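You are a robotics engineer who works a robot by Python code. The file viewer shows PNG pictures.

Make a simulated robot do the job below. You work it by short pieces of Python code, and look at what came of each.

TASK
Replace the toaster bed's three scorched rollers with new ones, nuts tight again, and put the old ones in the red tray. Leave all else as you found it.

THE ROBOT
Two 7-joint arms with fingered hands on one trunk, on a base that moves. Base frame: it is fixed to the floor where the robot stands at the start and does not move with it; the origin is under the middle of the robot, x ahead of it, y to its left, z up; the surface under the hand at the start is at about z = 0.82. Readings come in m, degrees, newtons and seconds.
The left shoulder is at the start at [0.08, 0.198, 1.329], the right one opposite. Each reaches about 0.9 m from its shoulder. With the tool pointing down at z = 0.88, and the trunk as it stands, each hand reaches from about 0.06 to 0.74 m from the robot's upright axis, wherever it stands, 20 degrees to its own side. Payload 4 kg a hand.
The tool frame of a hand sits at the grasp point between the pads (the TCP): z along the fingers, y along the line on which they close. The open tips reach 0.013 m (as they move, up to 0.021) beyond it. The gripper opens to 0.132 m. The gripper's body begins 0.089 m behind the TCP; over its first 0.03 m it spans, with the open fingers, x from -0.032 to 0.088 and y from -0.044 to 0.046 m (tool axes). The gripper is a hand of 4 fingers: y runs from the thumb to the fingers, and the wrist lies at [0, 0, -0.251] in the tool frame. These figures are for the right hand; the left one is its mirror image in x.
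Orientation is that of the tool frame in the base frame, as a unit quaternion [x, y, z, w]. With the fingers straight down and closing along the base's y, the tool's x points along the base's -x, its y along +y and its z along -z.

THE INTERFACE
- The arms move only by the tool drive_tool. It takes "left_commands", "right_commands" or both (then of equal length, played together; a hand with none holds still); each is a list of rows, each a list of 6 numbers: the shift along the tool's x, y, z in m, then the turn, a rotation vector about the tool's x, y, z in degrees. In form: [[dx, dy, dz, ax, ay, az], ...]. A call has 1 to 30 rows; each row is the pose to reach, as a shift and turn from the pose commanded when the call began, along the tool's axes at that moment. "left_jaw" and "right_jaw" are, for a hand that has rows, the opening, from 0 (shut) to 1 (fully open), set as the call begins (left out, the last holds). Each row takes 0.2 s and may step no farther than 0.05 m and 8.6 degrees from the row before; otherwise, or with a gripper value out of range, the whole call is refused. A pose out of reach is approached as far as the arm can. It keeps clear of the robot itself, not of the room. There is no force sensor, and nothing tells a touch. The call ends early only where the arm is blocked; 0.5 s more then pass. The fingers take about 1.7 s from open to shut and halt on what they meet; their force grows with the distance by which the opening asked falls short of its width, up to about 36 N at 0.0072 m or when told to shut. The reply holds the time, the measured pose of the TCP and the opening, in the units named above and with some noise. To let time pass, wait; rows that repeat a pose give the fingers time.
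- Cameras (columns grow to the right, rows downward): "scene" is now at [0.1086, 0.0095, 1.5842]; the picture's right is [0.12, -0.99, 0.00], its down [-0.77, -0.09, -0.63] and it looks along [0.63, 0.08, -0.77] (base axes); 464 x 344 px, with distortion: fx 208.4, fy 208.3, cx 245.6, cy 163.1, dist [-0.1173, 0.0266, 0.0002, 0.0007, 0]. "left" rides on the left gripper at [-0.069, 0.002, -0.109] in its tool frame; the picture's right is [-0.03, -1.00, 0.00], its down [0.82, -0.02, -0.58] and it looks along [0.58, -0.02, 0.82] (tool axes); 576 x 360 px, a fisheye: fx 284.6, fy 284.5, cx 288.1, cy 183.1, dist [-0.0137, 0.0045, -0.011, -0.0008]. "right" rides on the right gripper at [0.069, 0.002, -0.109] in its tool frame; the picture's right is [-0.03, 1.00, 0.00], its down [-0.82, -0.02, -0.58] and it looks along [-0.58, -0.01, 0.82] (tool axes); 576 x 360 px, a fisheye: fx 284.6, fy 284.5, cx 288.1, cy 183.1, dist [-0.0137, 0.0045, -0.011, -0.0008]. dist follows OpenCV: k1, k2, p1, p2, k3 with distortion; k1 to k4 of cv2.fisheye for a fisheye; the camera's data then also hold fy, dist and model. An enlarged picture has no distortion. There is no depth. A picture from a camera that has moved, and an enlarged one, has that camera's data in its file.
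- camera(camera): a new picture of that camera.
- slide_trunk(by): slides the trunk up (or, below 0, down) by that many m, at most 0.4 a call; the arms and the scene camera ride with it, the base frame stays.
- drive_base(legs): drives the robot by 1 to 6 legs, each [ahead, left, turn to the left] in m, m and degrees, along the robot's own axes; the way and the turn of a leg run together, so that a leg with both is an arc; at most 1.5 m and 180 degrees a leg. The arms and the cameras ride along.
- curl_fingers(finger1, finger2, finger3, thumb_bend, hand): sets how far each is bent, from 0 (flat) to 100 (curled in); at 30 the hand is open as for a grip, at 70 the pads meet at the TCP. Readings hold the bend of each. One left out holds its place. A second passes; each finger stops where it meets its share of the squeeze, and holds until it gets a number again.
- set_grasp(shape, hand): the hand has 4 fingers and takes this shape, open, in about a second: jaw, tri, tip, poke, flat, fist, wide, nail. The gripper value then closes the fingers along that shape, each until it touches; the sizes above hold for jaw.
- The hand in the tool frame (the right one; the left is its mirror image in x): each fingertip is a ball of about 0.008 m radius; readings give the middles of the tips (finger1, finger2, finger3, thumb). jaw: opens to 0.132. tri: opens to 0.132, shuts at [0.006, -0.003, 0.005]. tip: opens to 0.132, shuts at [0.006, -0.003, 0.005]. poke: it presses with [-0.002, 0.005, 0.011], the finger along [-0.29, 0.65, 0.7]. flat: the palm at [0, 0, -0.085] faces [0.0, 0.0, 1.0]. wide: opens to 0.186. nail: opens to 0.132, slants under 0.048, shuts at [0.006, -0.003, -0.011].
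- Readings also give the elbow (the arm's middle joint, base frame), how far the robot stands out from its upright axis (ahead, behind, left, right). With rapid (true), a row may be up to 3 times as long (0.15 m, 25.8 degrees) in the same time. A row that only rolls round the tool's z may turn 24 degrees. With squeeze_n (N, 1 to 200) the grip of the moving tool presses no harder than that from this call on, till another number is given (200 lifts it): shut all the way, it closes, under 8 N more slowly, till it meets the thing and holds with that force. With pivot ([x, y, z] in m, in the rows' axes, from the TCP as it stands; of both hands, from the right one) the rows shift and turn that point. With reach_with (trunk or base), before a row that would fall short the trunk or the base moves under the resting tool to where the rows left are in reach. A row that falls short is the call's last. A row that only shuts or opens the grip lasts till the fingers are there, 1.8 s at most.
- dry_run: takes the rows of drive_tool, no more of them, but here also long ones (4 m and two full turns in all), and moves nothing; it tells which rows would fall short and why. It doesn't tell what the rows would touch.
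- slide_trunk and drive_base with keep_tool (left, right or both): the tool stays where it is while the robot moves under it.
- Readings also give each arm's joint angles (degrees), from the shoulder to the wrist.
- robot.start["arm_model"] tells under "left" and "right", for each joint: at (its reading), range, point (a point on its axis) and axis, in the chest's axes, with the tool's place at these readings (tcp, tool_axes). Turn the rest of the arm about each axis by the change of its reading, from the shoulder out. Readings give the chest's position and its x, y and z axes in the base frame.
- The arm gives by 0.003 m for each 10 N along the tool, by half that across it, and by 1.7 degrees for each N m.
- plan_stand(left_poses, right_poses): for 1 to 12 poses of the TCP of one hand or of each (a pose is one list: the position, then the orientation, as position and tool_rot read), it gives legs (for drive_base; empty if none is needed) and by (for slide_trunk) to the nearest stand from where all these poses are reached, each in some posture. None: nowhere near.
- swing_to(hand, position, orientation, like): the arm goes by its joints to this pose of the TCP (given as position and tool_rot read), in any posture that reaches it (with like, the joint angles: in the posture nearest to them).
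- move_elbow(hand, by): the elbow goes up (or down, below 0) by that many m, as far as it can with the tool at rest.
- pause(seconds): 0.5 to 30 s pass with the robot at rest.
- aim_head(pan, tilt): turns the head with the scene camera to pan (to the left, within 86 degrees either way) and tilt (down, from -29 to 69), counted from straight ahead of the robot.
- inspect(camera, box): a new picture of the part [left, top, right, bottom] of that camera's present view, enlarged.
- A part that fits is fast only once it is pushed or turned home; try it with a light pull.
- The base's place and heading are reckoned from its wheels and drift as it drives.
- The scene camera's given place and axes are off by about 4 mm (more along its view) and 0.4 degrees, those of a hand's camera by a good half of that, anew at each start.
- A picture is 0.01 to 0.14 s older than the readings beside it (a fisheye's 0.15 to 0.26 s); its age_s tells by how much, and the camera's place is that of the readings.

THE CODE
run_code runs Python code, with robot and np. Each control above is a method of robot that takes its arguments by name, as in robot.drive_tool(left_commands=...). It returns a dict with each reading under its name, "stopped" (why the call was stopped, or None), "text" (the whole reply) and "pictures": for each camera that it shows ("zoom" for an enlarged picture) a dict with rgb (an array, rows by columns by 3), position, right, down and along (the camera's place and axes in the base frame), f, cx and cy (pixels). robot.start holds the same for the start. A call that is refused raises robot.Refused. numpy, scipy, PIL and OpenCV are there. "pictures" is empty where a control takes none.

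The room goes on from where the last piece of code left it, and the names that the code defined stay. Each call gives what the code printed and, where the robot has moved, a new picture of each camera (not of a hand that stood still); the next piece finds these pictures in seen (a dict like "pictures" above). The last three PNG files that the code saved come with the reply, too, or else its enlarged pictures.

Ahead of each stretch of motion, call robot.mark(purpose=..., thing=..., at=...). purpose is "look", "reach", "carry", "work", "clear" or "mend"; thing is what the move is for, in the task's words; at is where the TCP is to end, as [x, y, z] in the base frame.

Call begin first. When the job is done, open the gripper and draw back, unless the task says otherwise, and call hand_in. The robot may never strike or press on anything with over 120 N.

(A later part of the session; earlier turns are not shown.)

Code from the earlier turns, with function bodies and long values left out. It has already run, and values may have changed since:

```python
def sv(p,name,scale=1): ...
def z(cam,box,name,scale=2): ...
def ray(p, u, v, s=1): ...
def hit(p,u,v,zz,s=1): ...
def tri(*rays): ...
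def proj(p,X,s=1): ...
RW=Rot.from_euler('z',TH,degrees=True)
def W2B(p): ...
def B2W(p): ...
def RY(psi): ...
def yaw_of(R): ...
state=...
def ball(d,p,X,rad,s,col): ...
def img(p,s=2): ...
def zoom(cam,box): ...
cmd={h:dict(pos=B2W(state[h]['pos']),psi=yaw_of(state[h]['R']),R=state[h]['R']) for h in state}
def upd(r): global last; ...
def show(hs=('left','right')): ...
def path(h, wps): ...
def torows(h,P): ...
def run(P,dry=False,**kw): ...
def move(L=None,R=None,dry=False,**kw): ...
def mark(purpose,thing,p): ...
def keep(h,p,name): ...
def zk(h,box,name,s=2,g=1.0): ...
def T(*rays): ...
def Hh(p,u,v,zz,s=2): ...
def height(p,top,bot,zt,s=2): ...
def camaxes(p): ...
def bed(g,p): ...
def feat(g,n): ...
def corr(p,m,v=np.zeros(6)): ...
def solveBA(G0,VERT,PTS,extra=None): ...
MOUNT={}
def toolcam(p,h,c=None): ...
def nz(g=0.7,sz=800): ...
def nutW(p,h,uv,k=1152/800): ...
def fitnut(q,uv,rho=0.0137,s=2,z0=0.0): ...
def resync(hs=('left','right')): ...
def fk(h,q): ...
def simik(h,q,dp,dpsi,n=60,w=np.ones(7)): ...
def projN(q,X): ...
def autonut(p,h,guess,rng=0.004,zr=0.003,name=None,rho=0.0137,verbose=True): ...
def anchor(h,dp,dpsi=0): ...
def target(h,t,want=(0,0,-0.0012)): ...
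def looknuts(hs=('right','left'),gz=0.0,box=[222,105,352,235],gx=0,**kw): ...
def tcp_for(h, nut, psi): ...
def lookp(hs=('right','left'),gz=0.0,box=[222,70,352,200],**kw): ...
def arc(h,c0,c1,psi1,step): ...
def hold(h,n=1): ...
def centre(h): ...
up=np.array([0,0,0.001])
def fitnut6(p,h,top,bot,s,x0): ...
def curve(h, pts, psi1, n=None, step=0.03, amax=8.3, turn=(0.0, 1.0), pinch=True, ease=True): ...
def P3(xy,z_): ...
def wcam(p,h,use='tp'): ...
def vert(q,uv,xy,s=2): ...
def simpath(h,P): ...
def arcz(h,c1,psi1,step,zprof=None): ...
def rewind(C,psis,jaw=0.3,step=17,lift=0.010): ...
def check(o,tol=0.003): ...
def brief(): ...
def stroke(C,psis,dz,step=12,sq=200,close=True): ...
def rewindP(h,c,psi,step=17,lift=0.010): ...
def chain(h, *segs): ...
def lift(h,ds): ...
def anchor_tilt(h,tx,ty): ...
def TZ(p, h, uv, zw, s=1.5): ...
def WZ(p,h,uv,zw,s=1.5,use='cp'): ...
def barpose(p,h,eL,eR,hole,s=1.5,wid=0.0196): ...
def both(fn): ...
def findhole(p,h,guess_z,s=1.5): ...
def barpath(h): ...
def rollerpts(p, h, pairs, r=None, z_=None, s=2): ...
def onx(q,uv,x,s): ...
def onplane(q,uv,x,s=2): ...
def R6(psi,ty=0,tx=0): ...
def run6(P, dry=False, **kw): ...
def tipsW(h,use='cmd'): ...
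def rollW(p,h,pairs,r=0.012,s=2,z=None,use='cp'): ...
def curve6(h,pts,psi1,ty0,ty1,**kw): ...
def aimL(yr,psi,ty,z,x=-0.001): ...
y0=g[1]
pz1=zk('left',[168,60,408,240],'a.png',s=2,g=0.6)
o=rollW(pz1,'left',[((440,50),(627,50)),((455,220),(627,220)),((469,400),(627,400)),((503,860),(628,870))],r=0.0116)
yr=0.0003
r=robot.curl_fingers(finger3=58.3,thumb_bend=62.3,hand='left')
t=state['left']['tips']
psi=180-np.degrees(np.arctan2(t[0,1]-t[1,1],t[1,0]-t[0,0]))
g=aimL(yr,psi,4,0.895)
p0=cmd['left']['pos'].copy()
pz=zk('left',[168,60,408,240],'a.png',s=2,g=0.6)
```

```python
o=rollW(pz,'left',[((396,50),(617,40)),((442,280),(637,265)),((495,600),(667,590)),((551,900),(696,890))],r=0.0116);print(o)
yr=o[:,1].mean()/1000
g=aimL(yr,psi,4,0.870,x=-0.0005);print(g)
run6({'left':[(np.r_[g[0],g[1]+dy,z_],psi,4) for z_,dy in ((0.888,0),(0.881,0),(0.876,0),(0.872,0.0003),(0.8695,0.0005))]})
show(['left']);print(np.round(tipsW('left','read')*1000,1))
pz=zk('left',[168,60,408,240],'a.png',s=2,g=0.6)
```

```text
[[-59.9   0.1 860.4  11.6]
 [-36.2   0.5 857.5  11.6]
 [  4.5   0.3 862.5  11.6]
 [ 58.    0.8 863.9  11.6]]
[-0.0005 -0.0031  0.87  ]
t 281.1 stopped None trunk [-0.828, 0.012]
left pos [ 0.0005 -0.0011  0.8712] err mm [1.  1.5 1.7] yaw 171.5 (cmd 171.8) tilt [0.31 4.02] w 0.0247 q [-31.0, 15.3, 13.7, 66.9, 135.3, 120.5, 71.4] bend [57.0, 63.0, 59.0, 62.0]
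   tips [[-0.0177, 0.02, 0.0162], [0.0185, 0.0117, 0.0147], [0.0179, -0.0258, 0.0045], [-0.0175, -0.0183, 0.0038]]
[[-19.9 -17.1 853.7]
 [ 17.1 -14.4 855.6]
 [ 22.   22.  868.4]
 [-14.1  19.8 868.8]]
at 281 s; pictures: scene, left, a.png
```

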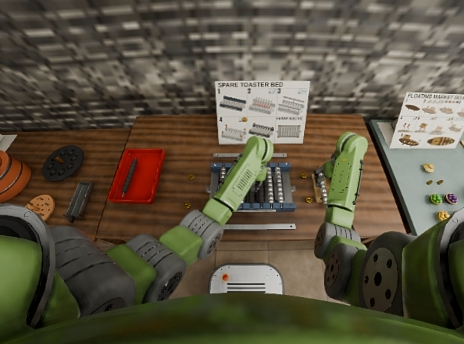

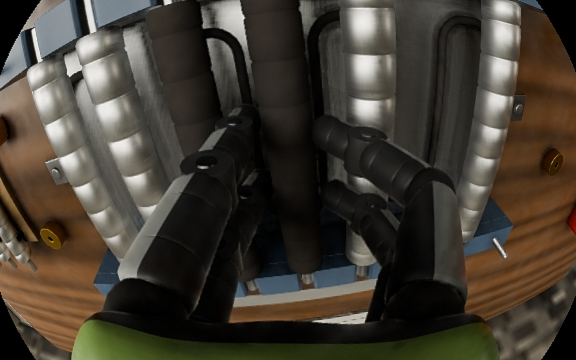

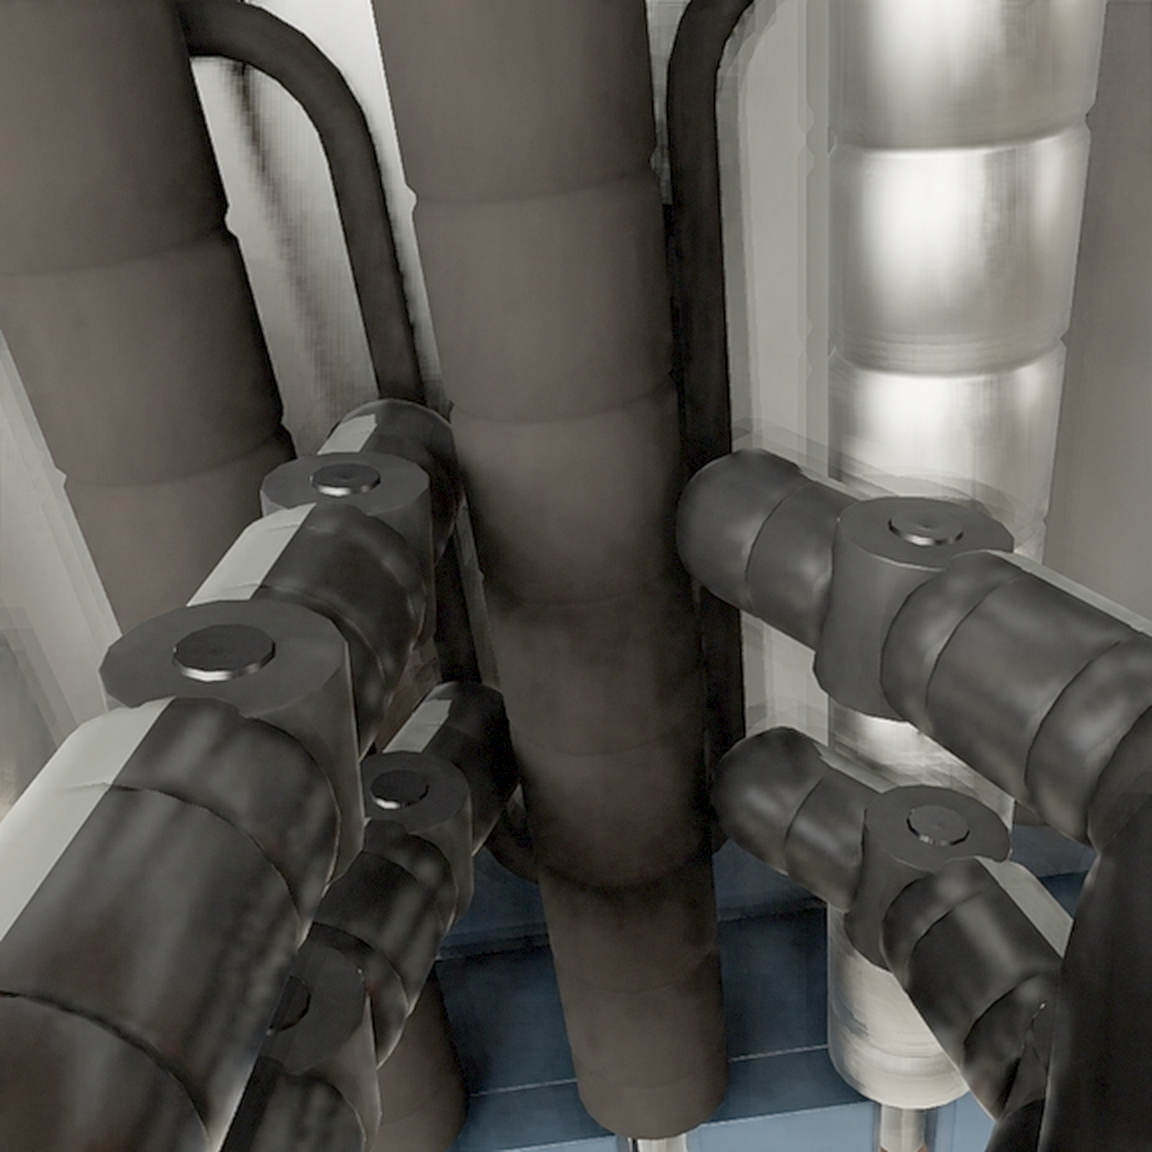

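```python
p0=cmd['left']['pos'].copy()
run6({'left':[(p0+np.array([0,0.0005,-0.0015]),psi,4)]},squeeze_n=16)
print(np.round(tipsW('left','read')*1000,1))
r=robot.curl_fingers(finger3=76,thumb_bend=78,hand='left');upd(r);show(['left']);print(np.round(tipsW('left','read')*1000,1))
pz=zk('left',[168,60,408,240],'a.png',s=2,g=0.6)
```

```text
[[-20.8 -18.6 854.8]
 [ 16.2 -16.6 856.1]
 [ 21.7  21.3 867.9]
 [-13.6  18.3 865.7]]
t 283.2 stopped None trunk [-0.828, 0.012]
left pos [ 0.0012 -0.0004  0.8696] err mm [1.7 1.7 1.6] yaw 171.5 (cmd 171.8) tilt [0.31 3.91] w 0.0222 q [-30.9, 15.4, 13.5, 66.7, 135.4, 120.2, 71.3] bend [57.0, 62.0, 60.0, 64.0]
   tips [[-0.0174, 0.0207, 0.0157], [0.0182, 0.013, 0.015], [0.0175, -0.0238, 0.007], [-0.0194, -0.0155, 0.003]]
[[-18.9 -17.2 852.6]
 [ 17.4 -14.9 853.7]
 [ 22.1  20.9 864.2]
 [-15.7  17.9 867.8]]
at 283 s; pictures: scene, a.png
```

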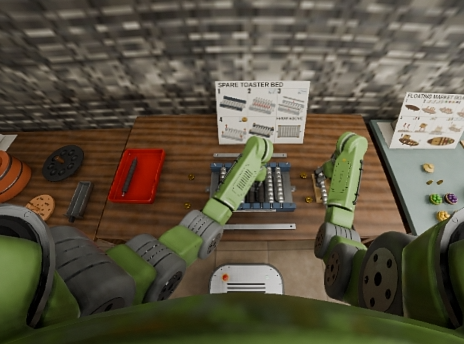

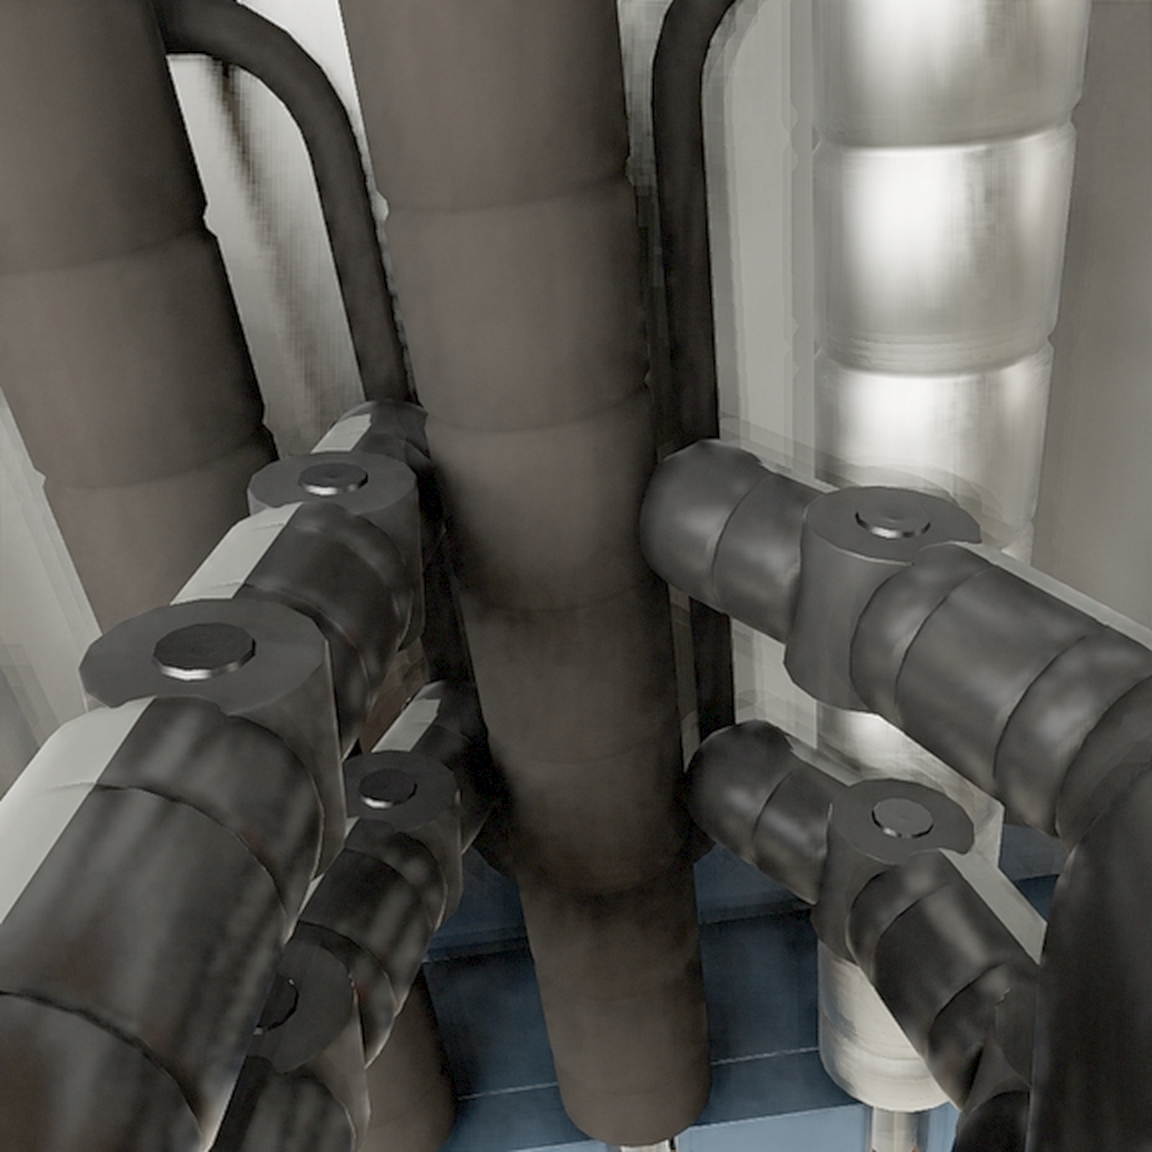

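```python
mark('carry','scorched roller',[0.06,0.51,0.8505])
p0=cmd['left']['pos'].copy()
run6({'left':[(p0+np.array([0.0005,dy,dz])*1,psi,4) for dy,dz in ((0.0008,0.0015),(0.0016,0.0035),(0.0022,0.006),(0.0026,0.009))]})
show(['left']);print(np.round(tipsW('left','read')*1000,1))
pz=zk('left',[168,60,408,240],'a.png',s=2,g=0.6)
```

```text
t 284.6 stopped None trunk [-0.828, 0.012]
left pos [-0.001   0.0003  0.8763] err mm [-1.  -0.2 -0.7] yaw 171.5 (cmd 171.8) tilt [0.2  3.79] w 0.0207 q [-30.9, 14.6, 14.6, 67.7, 134.3, 122.3, 70.1] bend [57.0, 61.0, 60.0, 66.0]
   tips [[-0.0181, 0.0215, 0.0161], [0.0186, 0.0149, 0.0146], [0.018, -0.023, 0.0079], [-0.0191, -0.0117, 0.0025]]
[[-22.  -17.2 858.9]
 [ 15.3 -16.2 860.6]
 [ 20.2  20.9 869.8]
 [-18.1  14.8 874.7]]
at 285 s; pictures: scene, left, a.png
```

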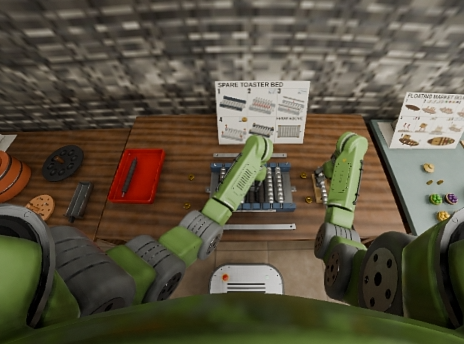

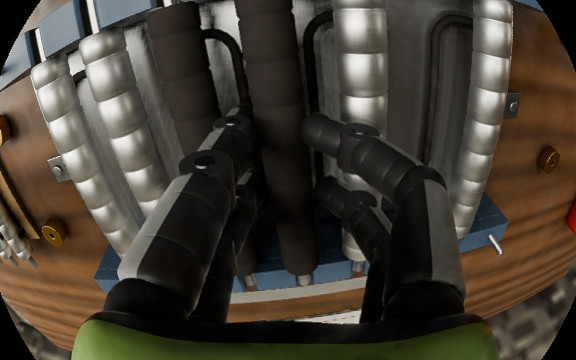

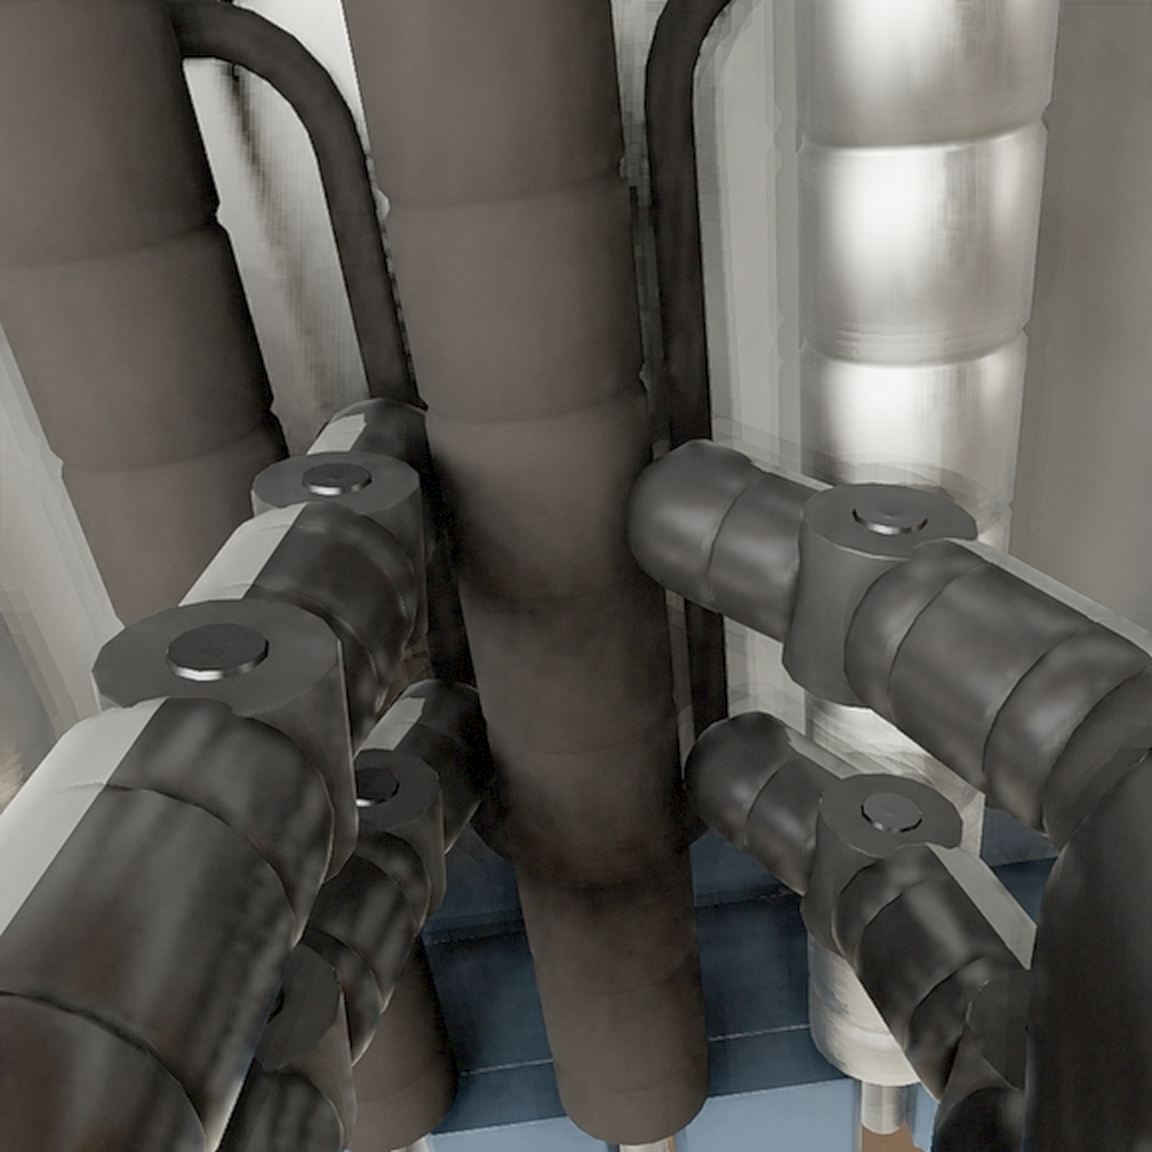

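```python
p0=cmd['left']['pos'].copy()
run6({'left':[(p0+np.array([dx,0.0005,dz]),psi,4) for dx,dz in ((0.0007,0.002),(0.0012,0.005),(0.0012,0.0085),(0.0012,0.0125),(0.0012,0.017),(0.0012,0.023),(0.0012,0.030),(0.0012,0.037),(0.0012,0.041))]})
show(['left']);print(np.round(tipsW('left','read')*1000,1))
pz=zk('left',[168,60,408,240],'a.png',s=2,g=0.6)
```

```text
t 286.9 stopped None trunk [-0.828, 0.012]
left pos [0.0034 0.0008 0.9186] err mm [ 2.2 -0.2  0.6] yaw 171.7 (cmd 171.8) tilt [0.2  3.79] w 0.0124 q [-30.4, 12.7, 20.6, 70.1, 127.6, 132.8, 62.6] bend [58.0, 61.0, 60.0, 81.0]
   tips [[-0.0177, 0.0193, 0.0154], [0.0186, 0.0149, 0.0146], [0.0188, -0.0222, 0.0084], [-0.0178, -0.0018, -0.0019]]
[[-16.8 -14.7 902.1]
 [ 19.7 -15.7 902.9]
 [ 25.3  20.5 911.6]
 [-13.9   5.  920.7]]
at 287 s; pictures: scene, left, a.png
```

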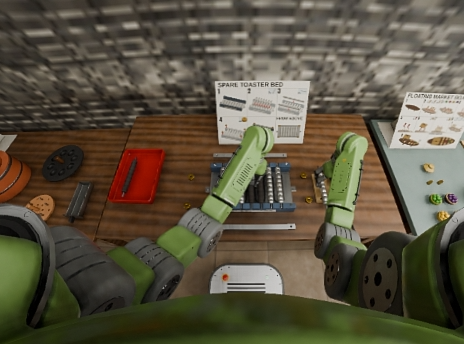

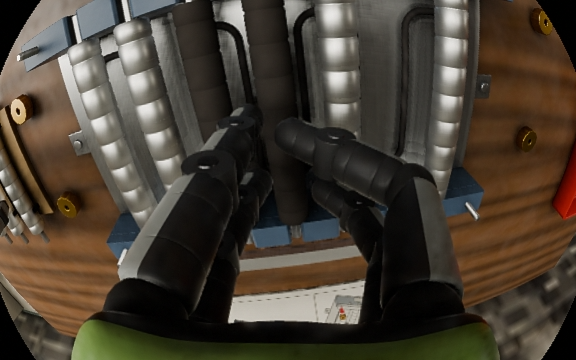

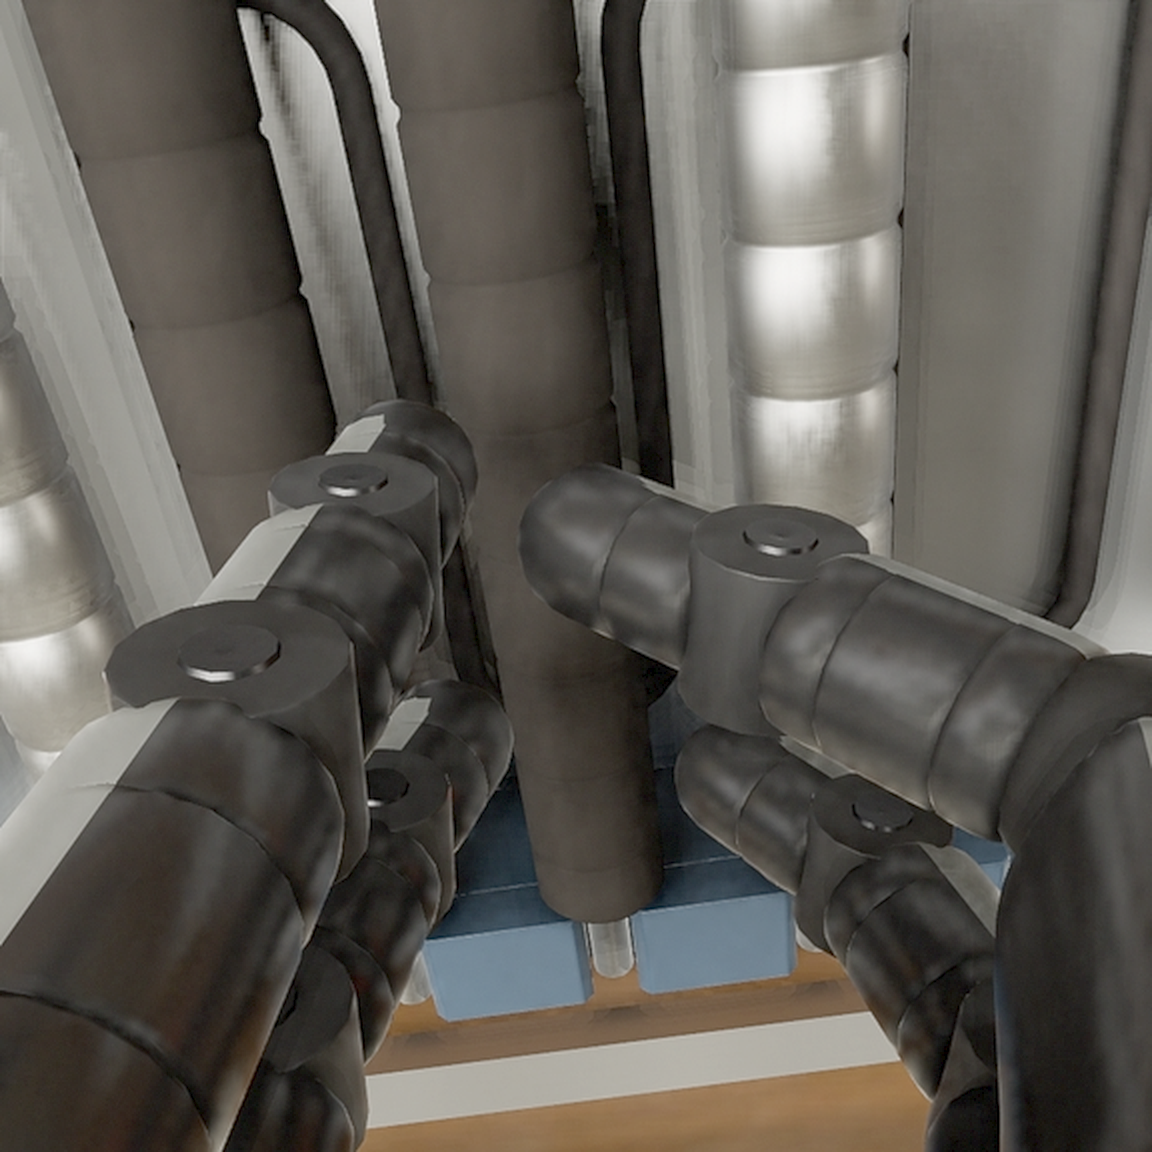

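```python
def ptW(p,h,uv,z,pos=None,R=None,s=2):
    R=p['cR'] if R is None else R;pos=p['cp'] if pos is None else W2B(pos);m=MOUNT[h]
    o=B2W(pos+R.apply(m['t']));d=(RW.inv()*R).apply(ray(toolcam(p,h),*uv,s)[1]);return np.round((o+d*(z-o[2])/d[2])*1000,1)
Ra=R6(psi,4)
print('cmd now',cmd['left']['pos'])
cases=[('hover',[-0.001,-0.0033,0.895],0.8956,[(880,133),(875,328)]),
('down',[-0.0005,-0.0026,0.8695],0.8712,[(950,149),(940,374)]),
('grip',[-0.0005,-0.0021,0.868],0.8696,[(935,150),(925,376)]),
('stage1',[0.0,0.0005,0.877],0.8763,[(915,147),(905,366)]),
('final',[0.0012,0.001,0.918],0.9186,[(805,68),(805,246),(805,399)])]
for nm,pos,zr_,uvs in cases:
    print(nm,[ptW(pz,'left',uv,0.8722,[pos[0],pos[1],zr_],Ra).tolist() for uv in uvs])
Rb=R6(177,-2)
for nm,pos,zr_,uvs in [('2 down',[-0.001,-0.0032,0.8745],0.8745,[(990,200),(965,416)]),('2 grip',[-0.001,0.0028,0.8745],0.8745,[(910,180),(890,403)]),('2 final',[-0.0005,0.0061,0.9205],0.9206,[(840,131),(828,301),(815,450)])]:
    print(nm,[ptW(pz,'left',uv,0.8722,[pos[0],pos[1],zr_],Rb).tolist() for uv in uvs])
Rc=R6(170,-3)
for nm,pos,zr_,uvs in [('1 down',[-0.001,0.0737,0.875],0.8746,[(985,146),(975,370)]),('1 grip',[-0.001,0.080,0.8745],0.875,[(930,153),(925,378)]),('1 final',[-0.001,0.080,0.9205],0.920,[(865,96),(865,275),(865,427)])]:
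    print(nm,[ptW(pz,'left',uv,0.8722,[pos[0],pos[1],zr_],Rc).tolist() for uv in uvs])
```

```text
cmd now [0.0012 0.001  0.918 ]
hover [[-48.2, 37.0, 872.2], [-28.3, 37.0, 872.2]]
down [[-49.8, 36.8, 872.2], [-30.4, 37.0, 872.2]]
grip [[-50.2, 35.5, 872.2], [-31.0, 35.6, 872.2]]
stage1 [[-49.0, 38.4, 872.2], [-29.3, 38.4, 872.2]]
final [[-50.1, 38.8, 872.2], [-30.3, 38.6, 872.2], [-10.5, 38.5, 872.2]]
2 down [[-49.7, 35.3, 872.2], [-30.5, 36.2, 872.2]]
2 grip [[-51.5, 34.2, 872.2], [-31.9, 34.9, 872.2]]
2 final [[-48.2, 38.5, 872.2], [-28.6, 39.0, 872.2], [-8.6, 39.1, 872.2]]
1 down [[-49.2, 117.0, 872.2], [-30.1, 117.0, 872.2]]
1 grip [[-49.2, 118.9, 872.2], [-29.8, 118.8, 872.2]]
1 final [[-47.7, 119.9, 872.2], [-27.6, 119.7, 872.2], [-7.7, 119.5, 872.2]]
at 287 s; pictures: none, as the robot has not moved
```

```python
mark('mend','scorched roller',[0.0,-0.003,0.869])
r=robot.curl_fingers(finger3=59.3,thumb_bend=61,hand='left');upd(r);print(state['left']['tips'])
r=robot.slide_trunk(by=-0.022,keep_tool='right');upd(r);print(r['text'][:300]);cmd['left']['pos']=cmd['left']['pos']-22*up
show();print(np.round(tipsW('left')*1000,1))
pz=zk('left',[168,60,408,240],'a.png',s=2,g=0.6)
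```

```text
[[-0.0177  0.0193  0.0154]
 [ 0.0186  0.0149  0.0146]
 [ 0.0179 -0.0258  0.0047]
 [-0.0176 -0.0188  0.0028]]
time_s: 288.9
left_position: [0.7523, 0.1891, 0.8961]
left_tool_rot: [0.983, -0.183, 0.003, -0.033]
left_gripper_width: 0.0259
left_shape: fingers
left_bend: [58.0, 61.0, 59.0, 62.0]
left_fingertips: [[-0.0177, 0.0193, 0.0154], [0.0186, 0.0149, 0.0146], [0.0179, -0.0258, 0.0047], [-0.0176, -0.0205, 
t 288.9 stopped None trunk [-0.806, 0.034]
left pos [0.0018 0.     0.8961] err mm [ 0.6 -1.   0.1] yaw 171.7 (cmd 171.8) tilt [0.2  3.79] w 0.0259 q [-30.4, 12.2, 21.7, 69.1, 127.9, 132.3, 63.0] bend [58.0, 61.0, 59.0, 62.0]
   tips [[-0.0177, 0.0193, 0.0154], [0.0186, 0.0149, 0.0146], [0.0179, -0.0258, 0.0047], [-0.0176, -0.0205, 0.0042]]
right pos [-0.0036 -0.3124  0.8918] err mm [-1.6 -0.4  1.8] yaw 0.0 (cmd 0.0) tilt [0.08 0.35] w 0.039 q [19.3, 9.7, 10.0, 88.0, 128.1, 137.7, 18.3] bend [58.0, 58.0, 58.0, 58.0]
   tips [[0.0173, 0.0272, 0.005], [-0.0179, 0.0269, 0.0058], [-0.0178, -0.0279, 0.0045], [0.0184, -0.028, 0.0055]]
[[-19.1 -14.5 879.5]
 [ 17.5 -15.4 880.2]
 [ 22.6  24.2 892.9]
 [-13.3  24.  893.4]]
at 289 s; pictures: scene, left, a.png
```

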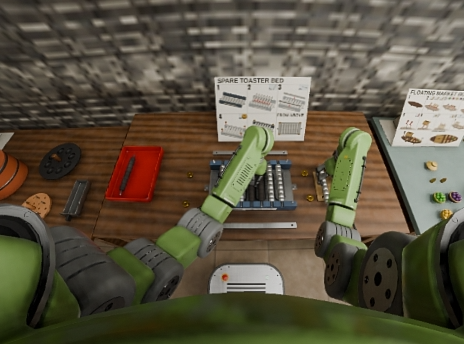

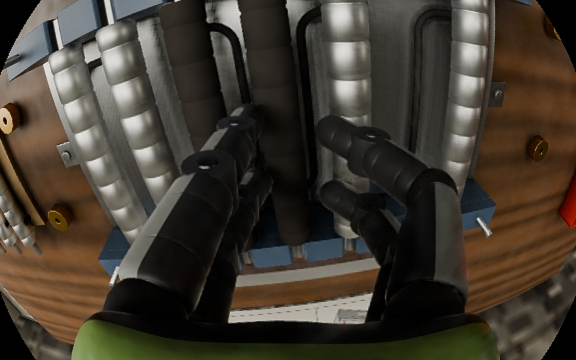

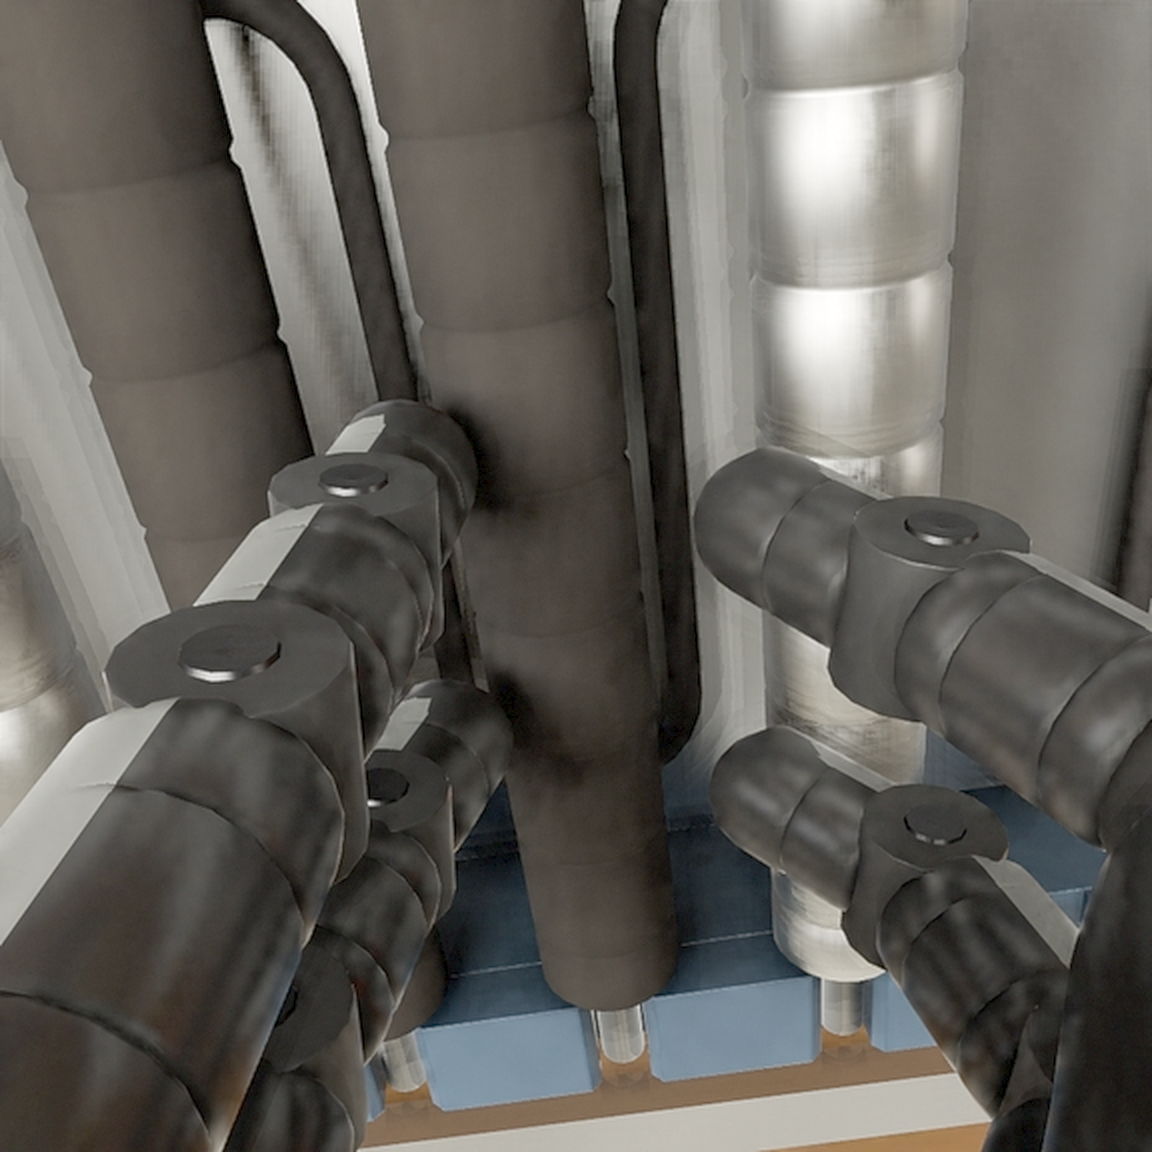

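```python
psi=172.5
run6({'left':[(np.array([x_,y_,z_]),psi,ty) for x_,y_,z_,ty in ((0.0,-0.002,0.892,4),(-0.001,-0.0035,0.885,4),(-0.001,-0.0035,0.878,4.5),(-0.001,-0.0035,0.873,5),(-0.001,-0.0033,0.8695,5.6),(-0.001,-0.0031,0.8678,6))]},squeeze_n=30)
show(['left']);print(np.round(tipsW('left','read')*1000,1))
pz=zk('left',[168,60,408,240],'a.png',s=2,g=0.6)
r=robot.curl_fingers(finger3=66.5,thumb_bend=68,hand='left');upd(r);show(['left']);print(np.round(tipsW('left','read')*1000,1))
pz1=zk('left',[168,60,408,240],'b.png',s=2,g=0.6)
```

```text
t 290.5 stopped None trunk [-0.806, 0.034]
left pos [ 0.0013 -0.003   0.8676] err mm [ 2.3  0.1 -0.2] yaw 172.8 (cmd 172.5) tilt [0.05 5.96] w 0.0258 q [-31.9, 15.2, 17.1, 65.8, 130.4, 126.1, 69.7] bend [59.0, 64.0, 59.0, 61.0]
   tips [[-0.0177, 0.0181, 0.0161], [0.0178, 0.0107, 0.0131], [0.0179, -0.0258, 0.0047], [-0.0176, -0.0205, 0.0042]]
[[-18.5 -17.  849.9]
 [ 17.6 -14.4 853.3]
 [ 22.3  20.7 865.4]
 [-13.6  19.9 865.8]]
t 292.2 stopped None trunk [-0.806, 0.034]
left pos [0.0019 0.0001 0.8687] err mm [2.9 3.2 0.9] yaw 172.8 (cmd 172.5) tilt [0.04 6.19] w 0.0208 q [-31.8, 15.2, 17.2, 65.6, 129.8, 126.4, 69.3] bend [57.0, 60.0, 62.0, 67.0]
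   tips [[-0.0183, 0.0196, 0.0157], [0.0182, 0.0158, 0.0162], [0.0176, -0.0195, 0.0085], [-0.0186, -0.0145, 0.0051]]
[[-18.7 -15.2 851.2]
 [ 18.  -16.  850.7]
 [ 21.8  18.1 862.1]
 [-14.7  17.3 865.4]]
at 292 s; pictures: scene, left, a.png, b.png
```

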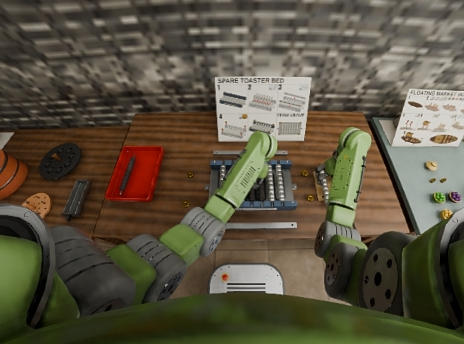

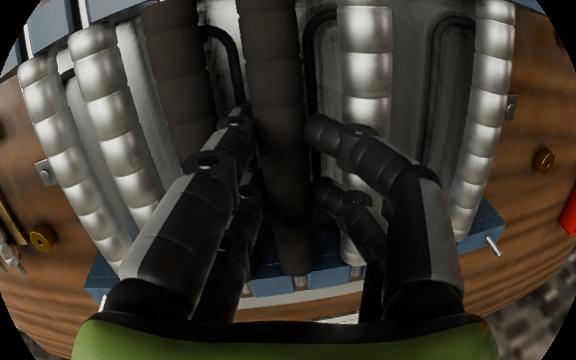

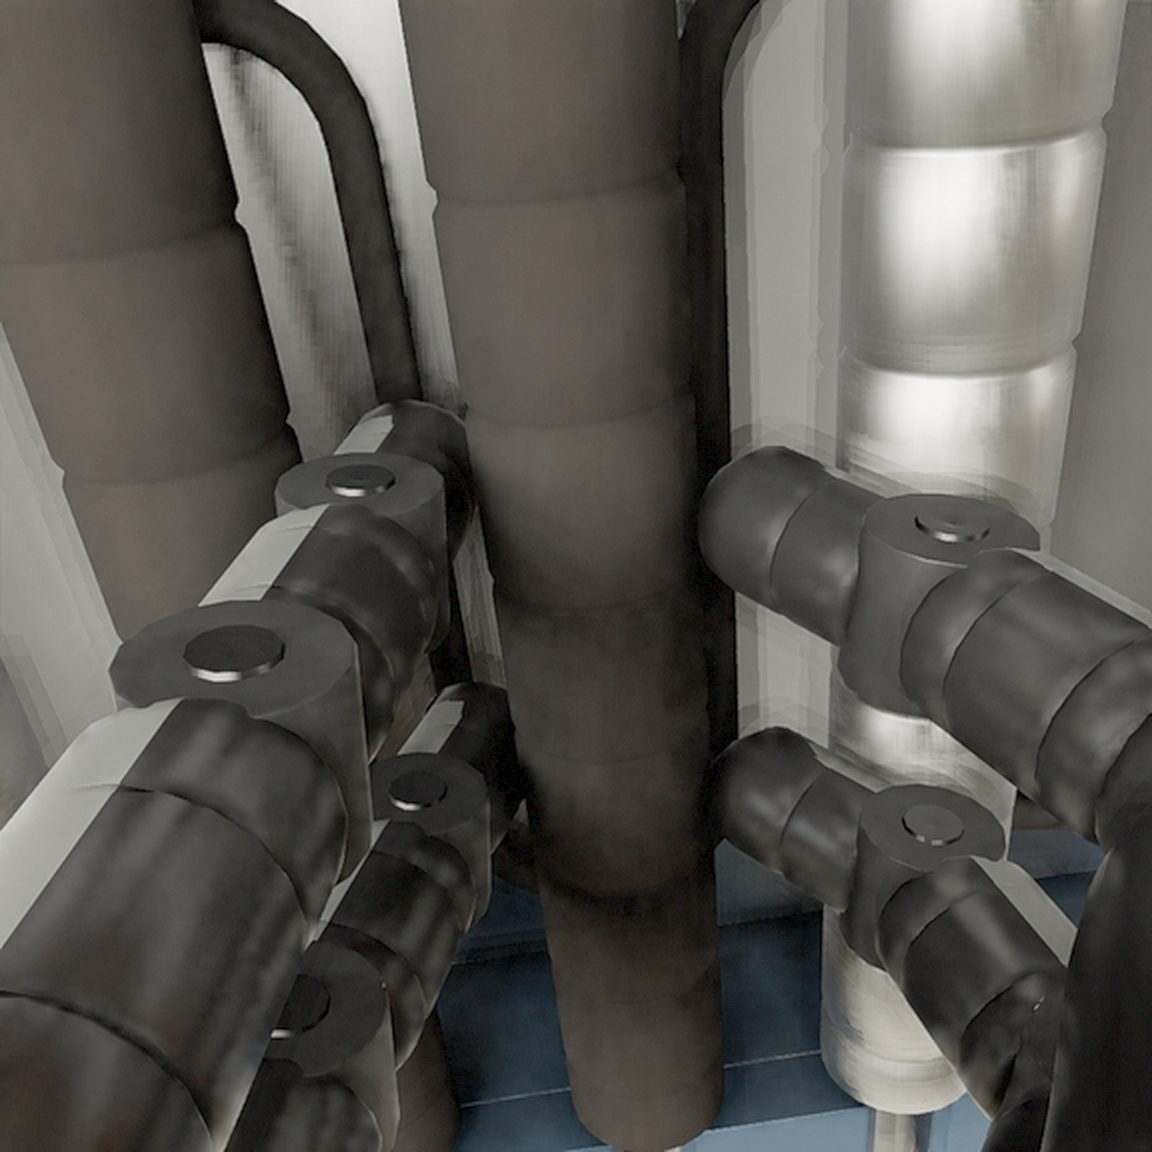

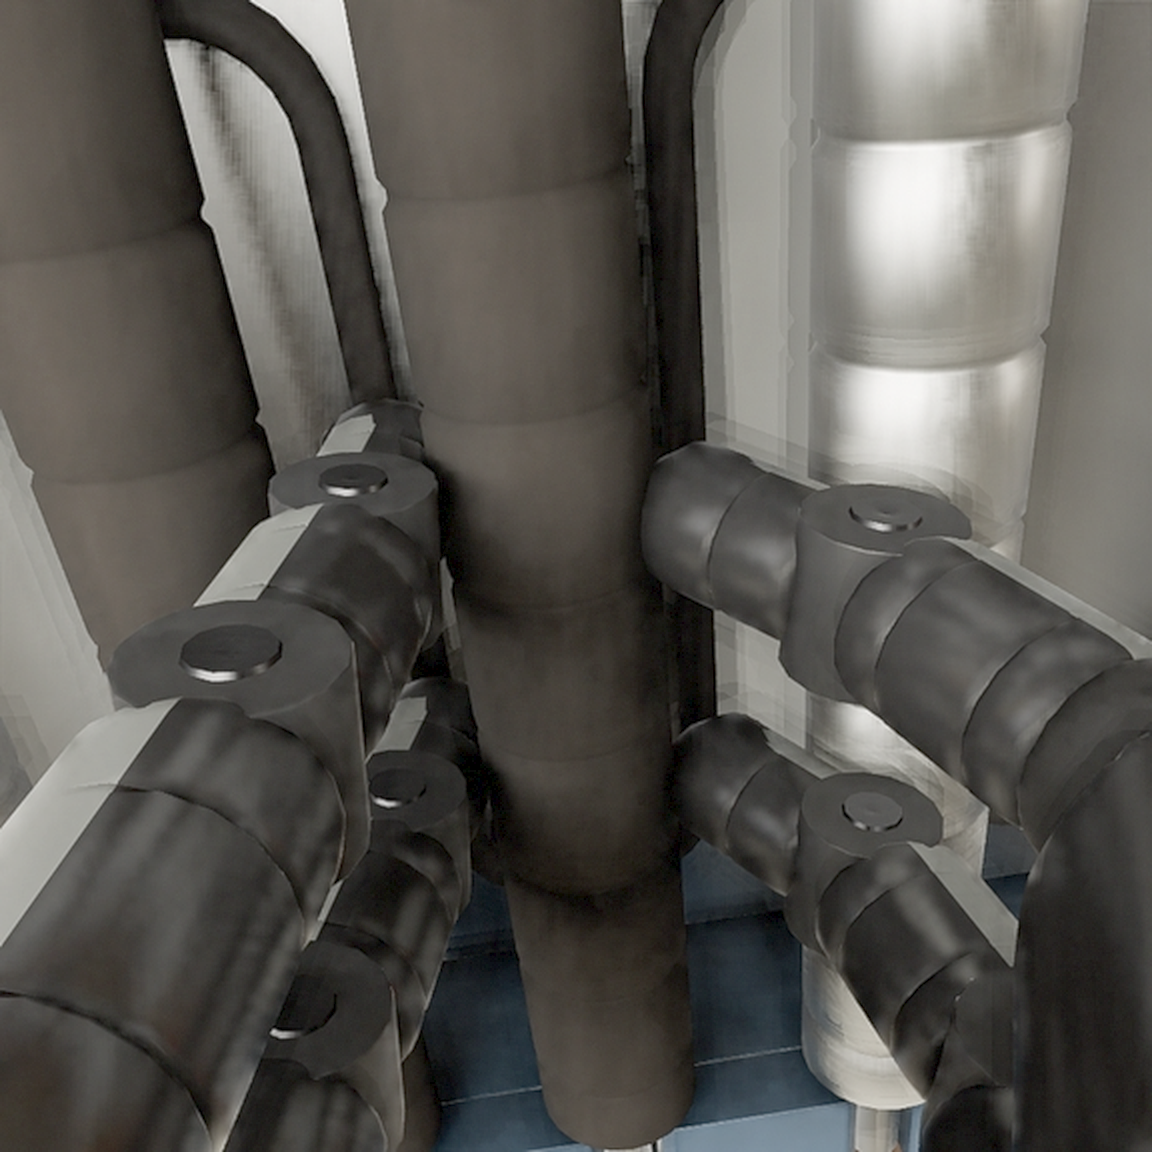

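```python
mark('carry','scorched roller',[0.06,0.51,0.8505])
p0=cmd['left']['pos'].copy()
run6({'left':[(p0+np.array([0.0,dy,0.0003]),psi,6) for dy in (0.003,0.0055)]})
show(['left']);print(np.round(tipsW('left','read')*1000,1))
pz1=zk('left',[168,60,408,240],'b.png',s=2,g=0.6)
```

```text
t 293.1 stopped None trunk [-0.806, 0.034]
left pos [0.0009 0.0031 0.8689] err mm [1.9 0.7 0.8] yaw 172.7 (cmd 172.5) tilt [0.06 6.08] w 0.0212 q [-31.3, 14.6, 17.6, 66.3, 129.8, 126.7, 68.5] bend [56.0, 58.0, 63.0, 68.0]
   tips [[-0.0175, 0.0216, 0.0157], [0.0177, 0.0182, 0.0163], [0.0183, -0.0177, 0.0074], [-0.0177, -0.012, 0.0035]]
[[-19.2 -14.3 851.2]
 [ 16.2 -15.4 850.6]
 [ 21.4  19.  863.2]
 [-15.1  17.5 866.9]]
at 293 s; pictures: scene, b.png
```

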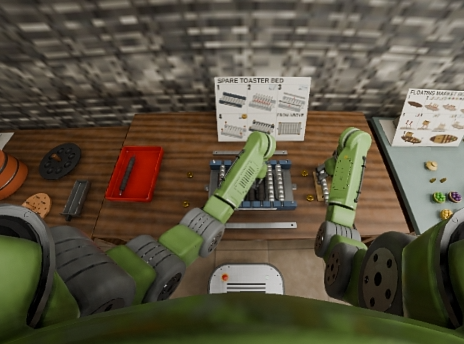

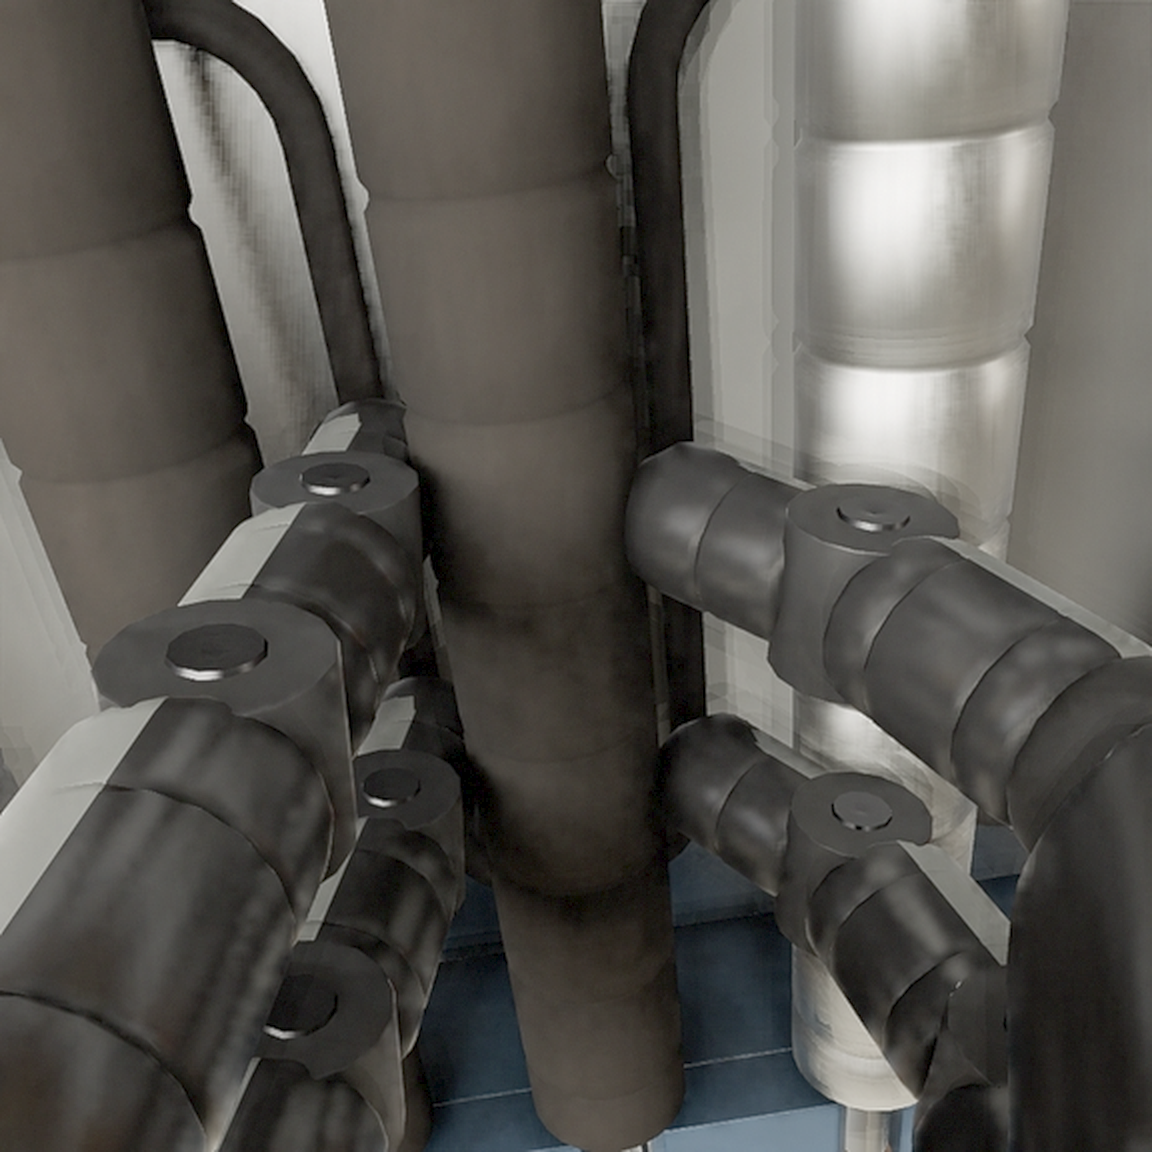

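```python
r=robot.slide_trunk(by=0.031,keep_tool='right');upd(r);cmd['left']['pos']=cmd['left']['pos']+31*up
show();print(np.round(tipsW('left','read')*1000,1))
pz1=zk('left',[168,60,408,240],'b.png',s=2,g=0.6)
```

```text
t 294.3 stopped None trunk [-0.837, 0.003]
left pos [-0.0001  0.0021  0.8997] err mm [ 0.9 -0.3  0.6] yaw 172.8 (cmd 172.5) tilt [-0.06  6.07] w 0.0211 q [-31.4, 14.1, 18.1, 66.5, 129.5, 127.3, 68.3] bend [55.0, 56.0, 65.0, 69.0]
   tips [[-0.0181, 0.0254, 0.016], [0.0188, 0.0221, 0.0157], [0.0172, -0.0134, 0.0084], [-0.0188, -0.0085, 0.0044]]
right pos [-0.0032 -0.3107  0.8909] err mm [-1.2  1.3  0.9] yaw -0.1 (cmd 0.0) tilt [-0.04  0.34] w 0.039 q [19.3, 9.9, 8.0, 84.8, 134.1, 128.9, 24.2] bend [58.0, 58.0, 58.0, 58.0]
   tips [[0.0173, 0.0272, 0.005], [-0.0179, 0.0269, 0.0058], [-0.0178, -0.0279, 0.0045], [0.0184, -0.028, 0.0055]]
[[-21.2 -19.  881.4]
 [ 15.8 -20.3 881.5]
 [ 18.7  14.1 892.5]
 [-17.7  13.3 896.5]]
at 294 s; pictures: scene, left, b.png
```

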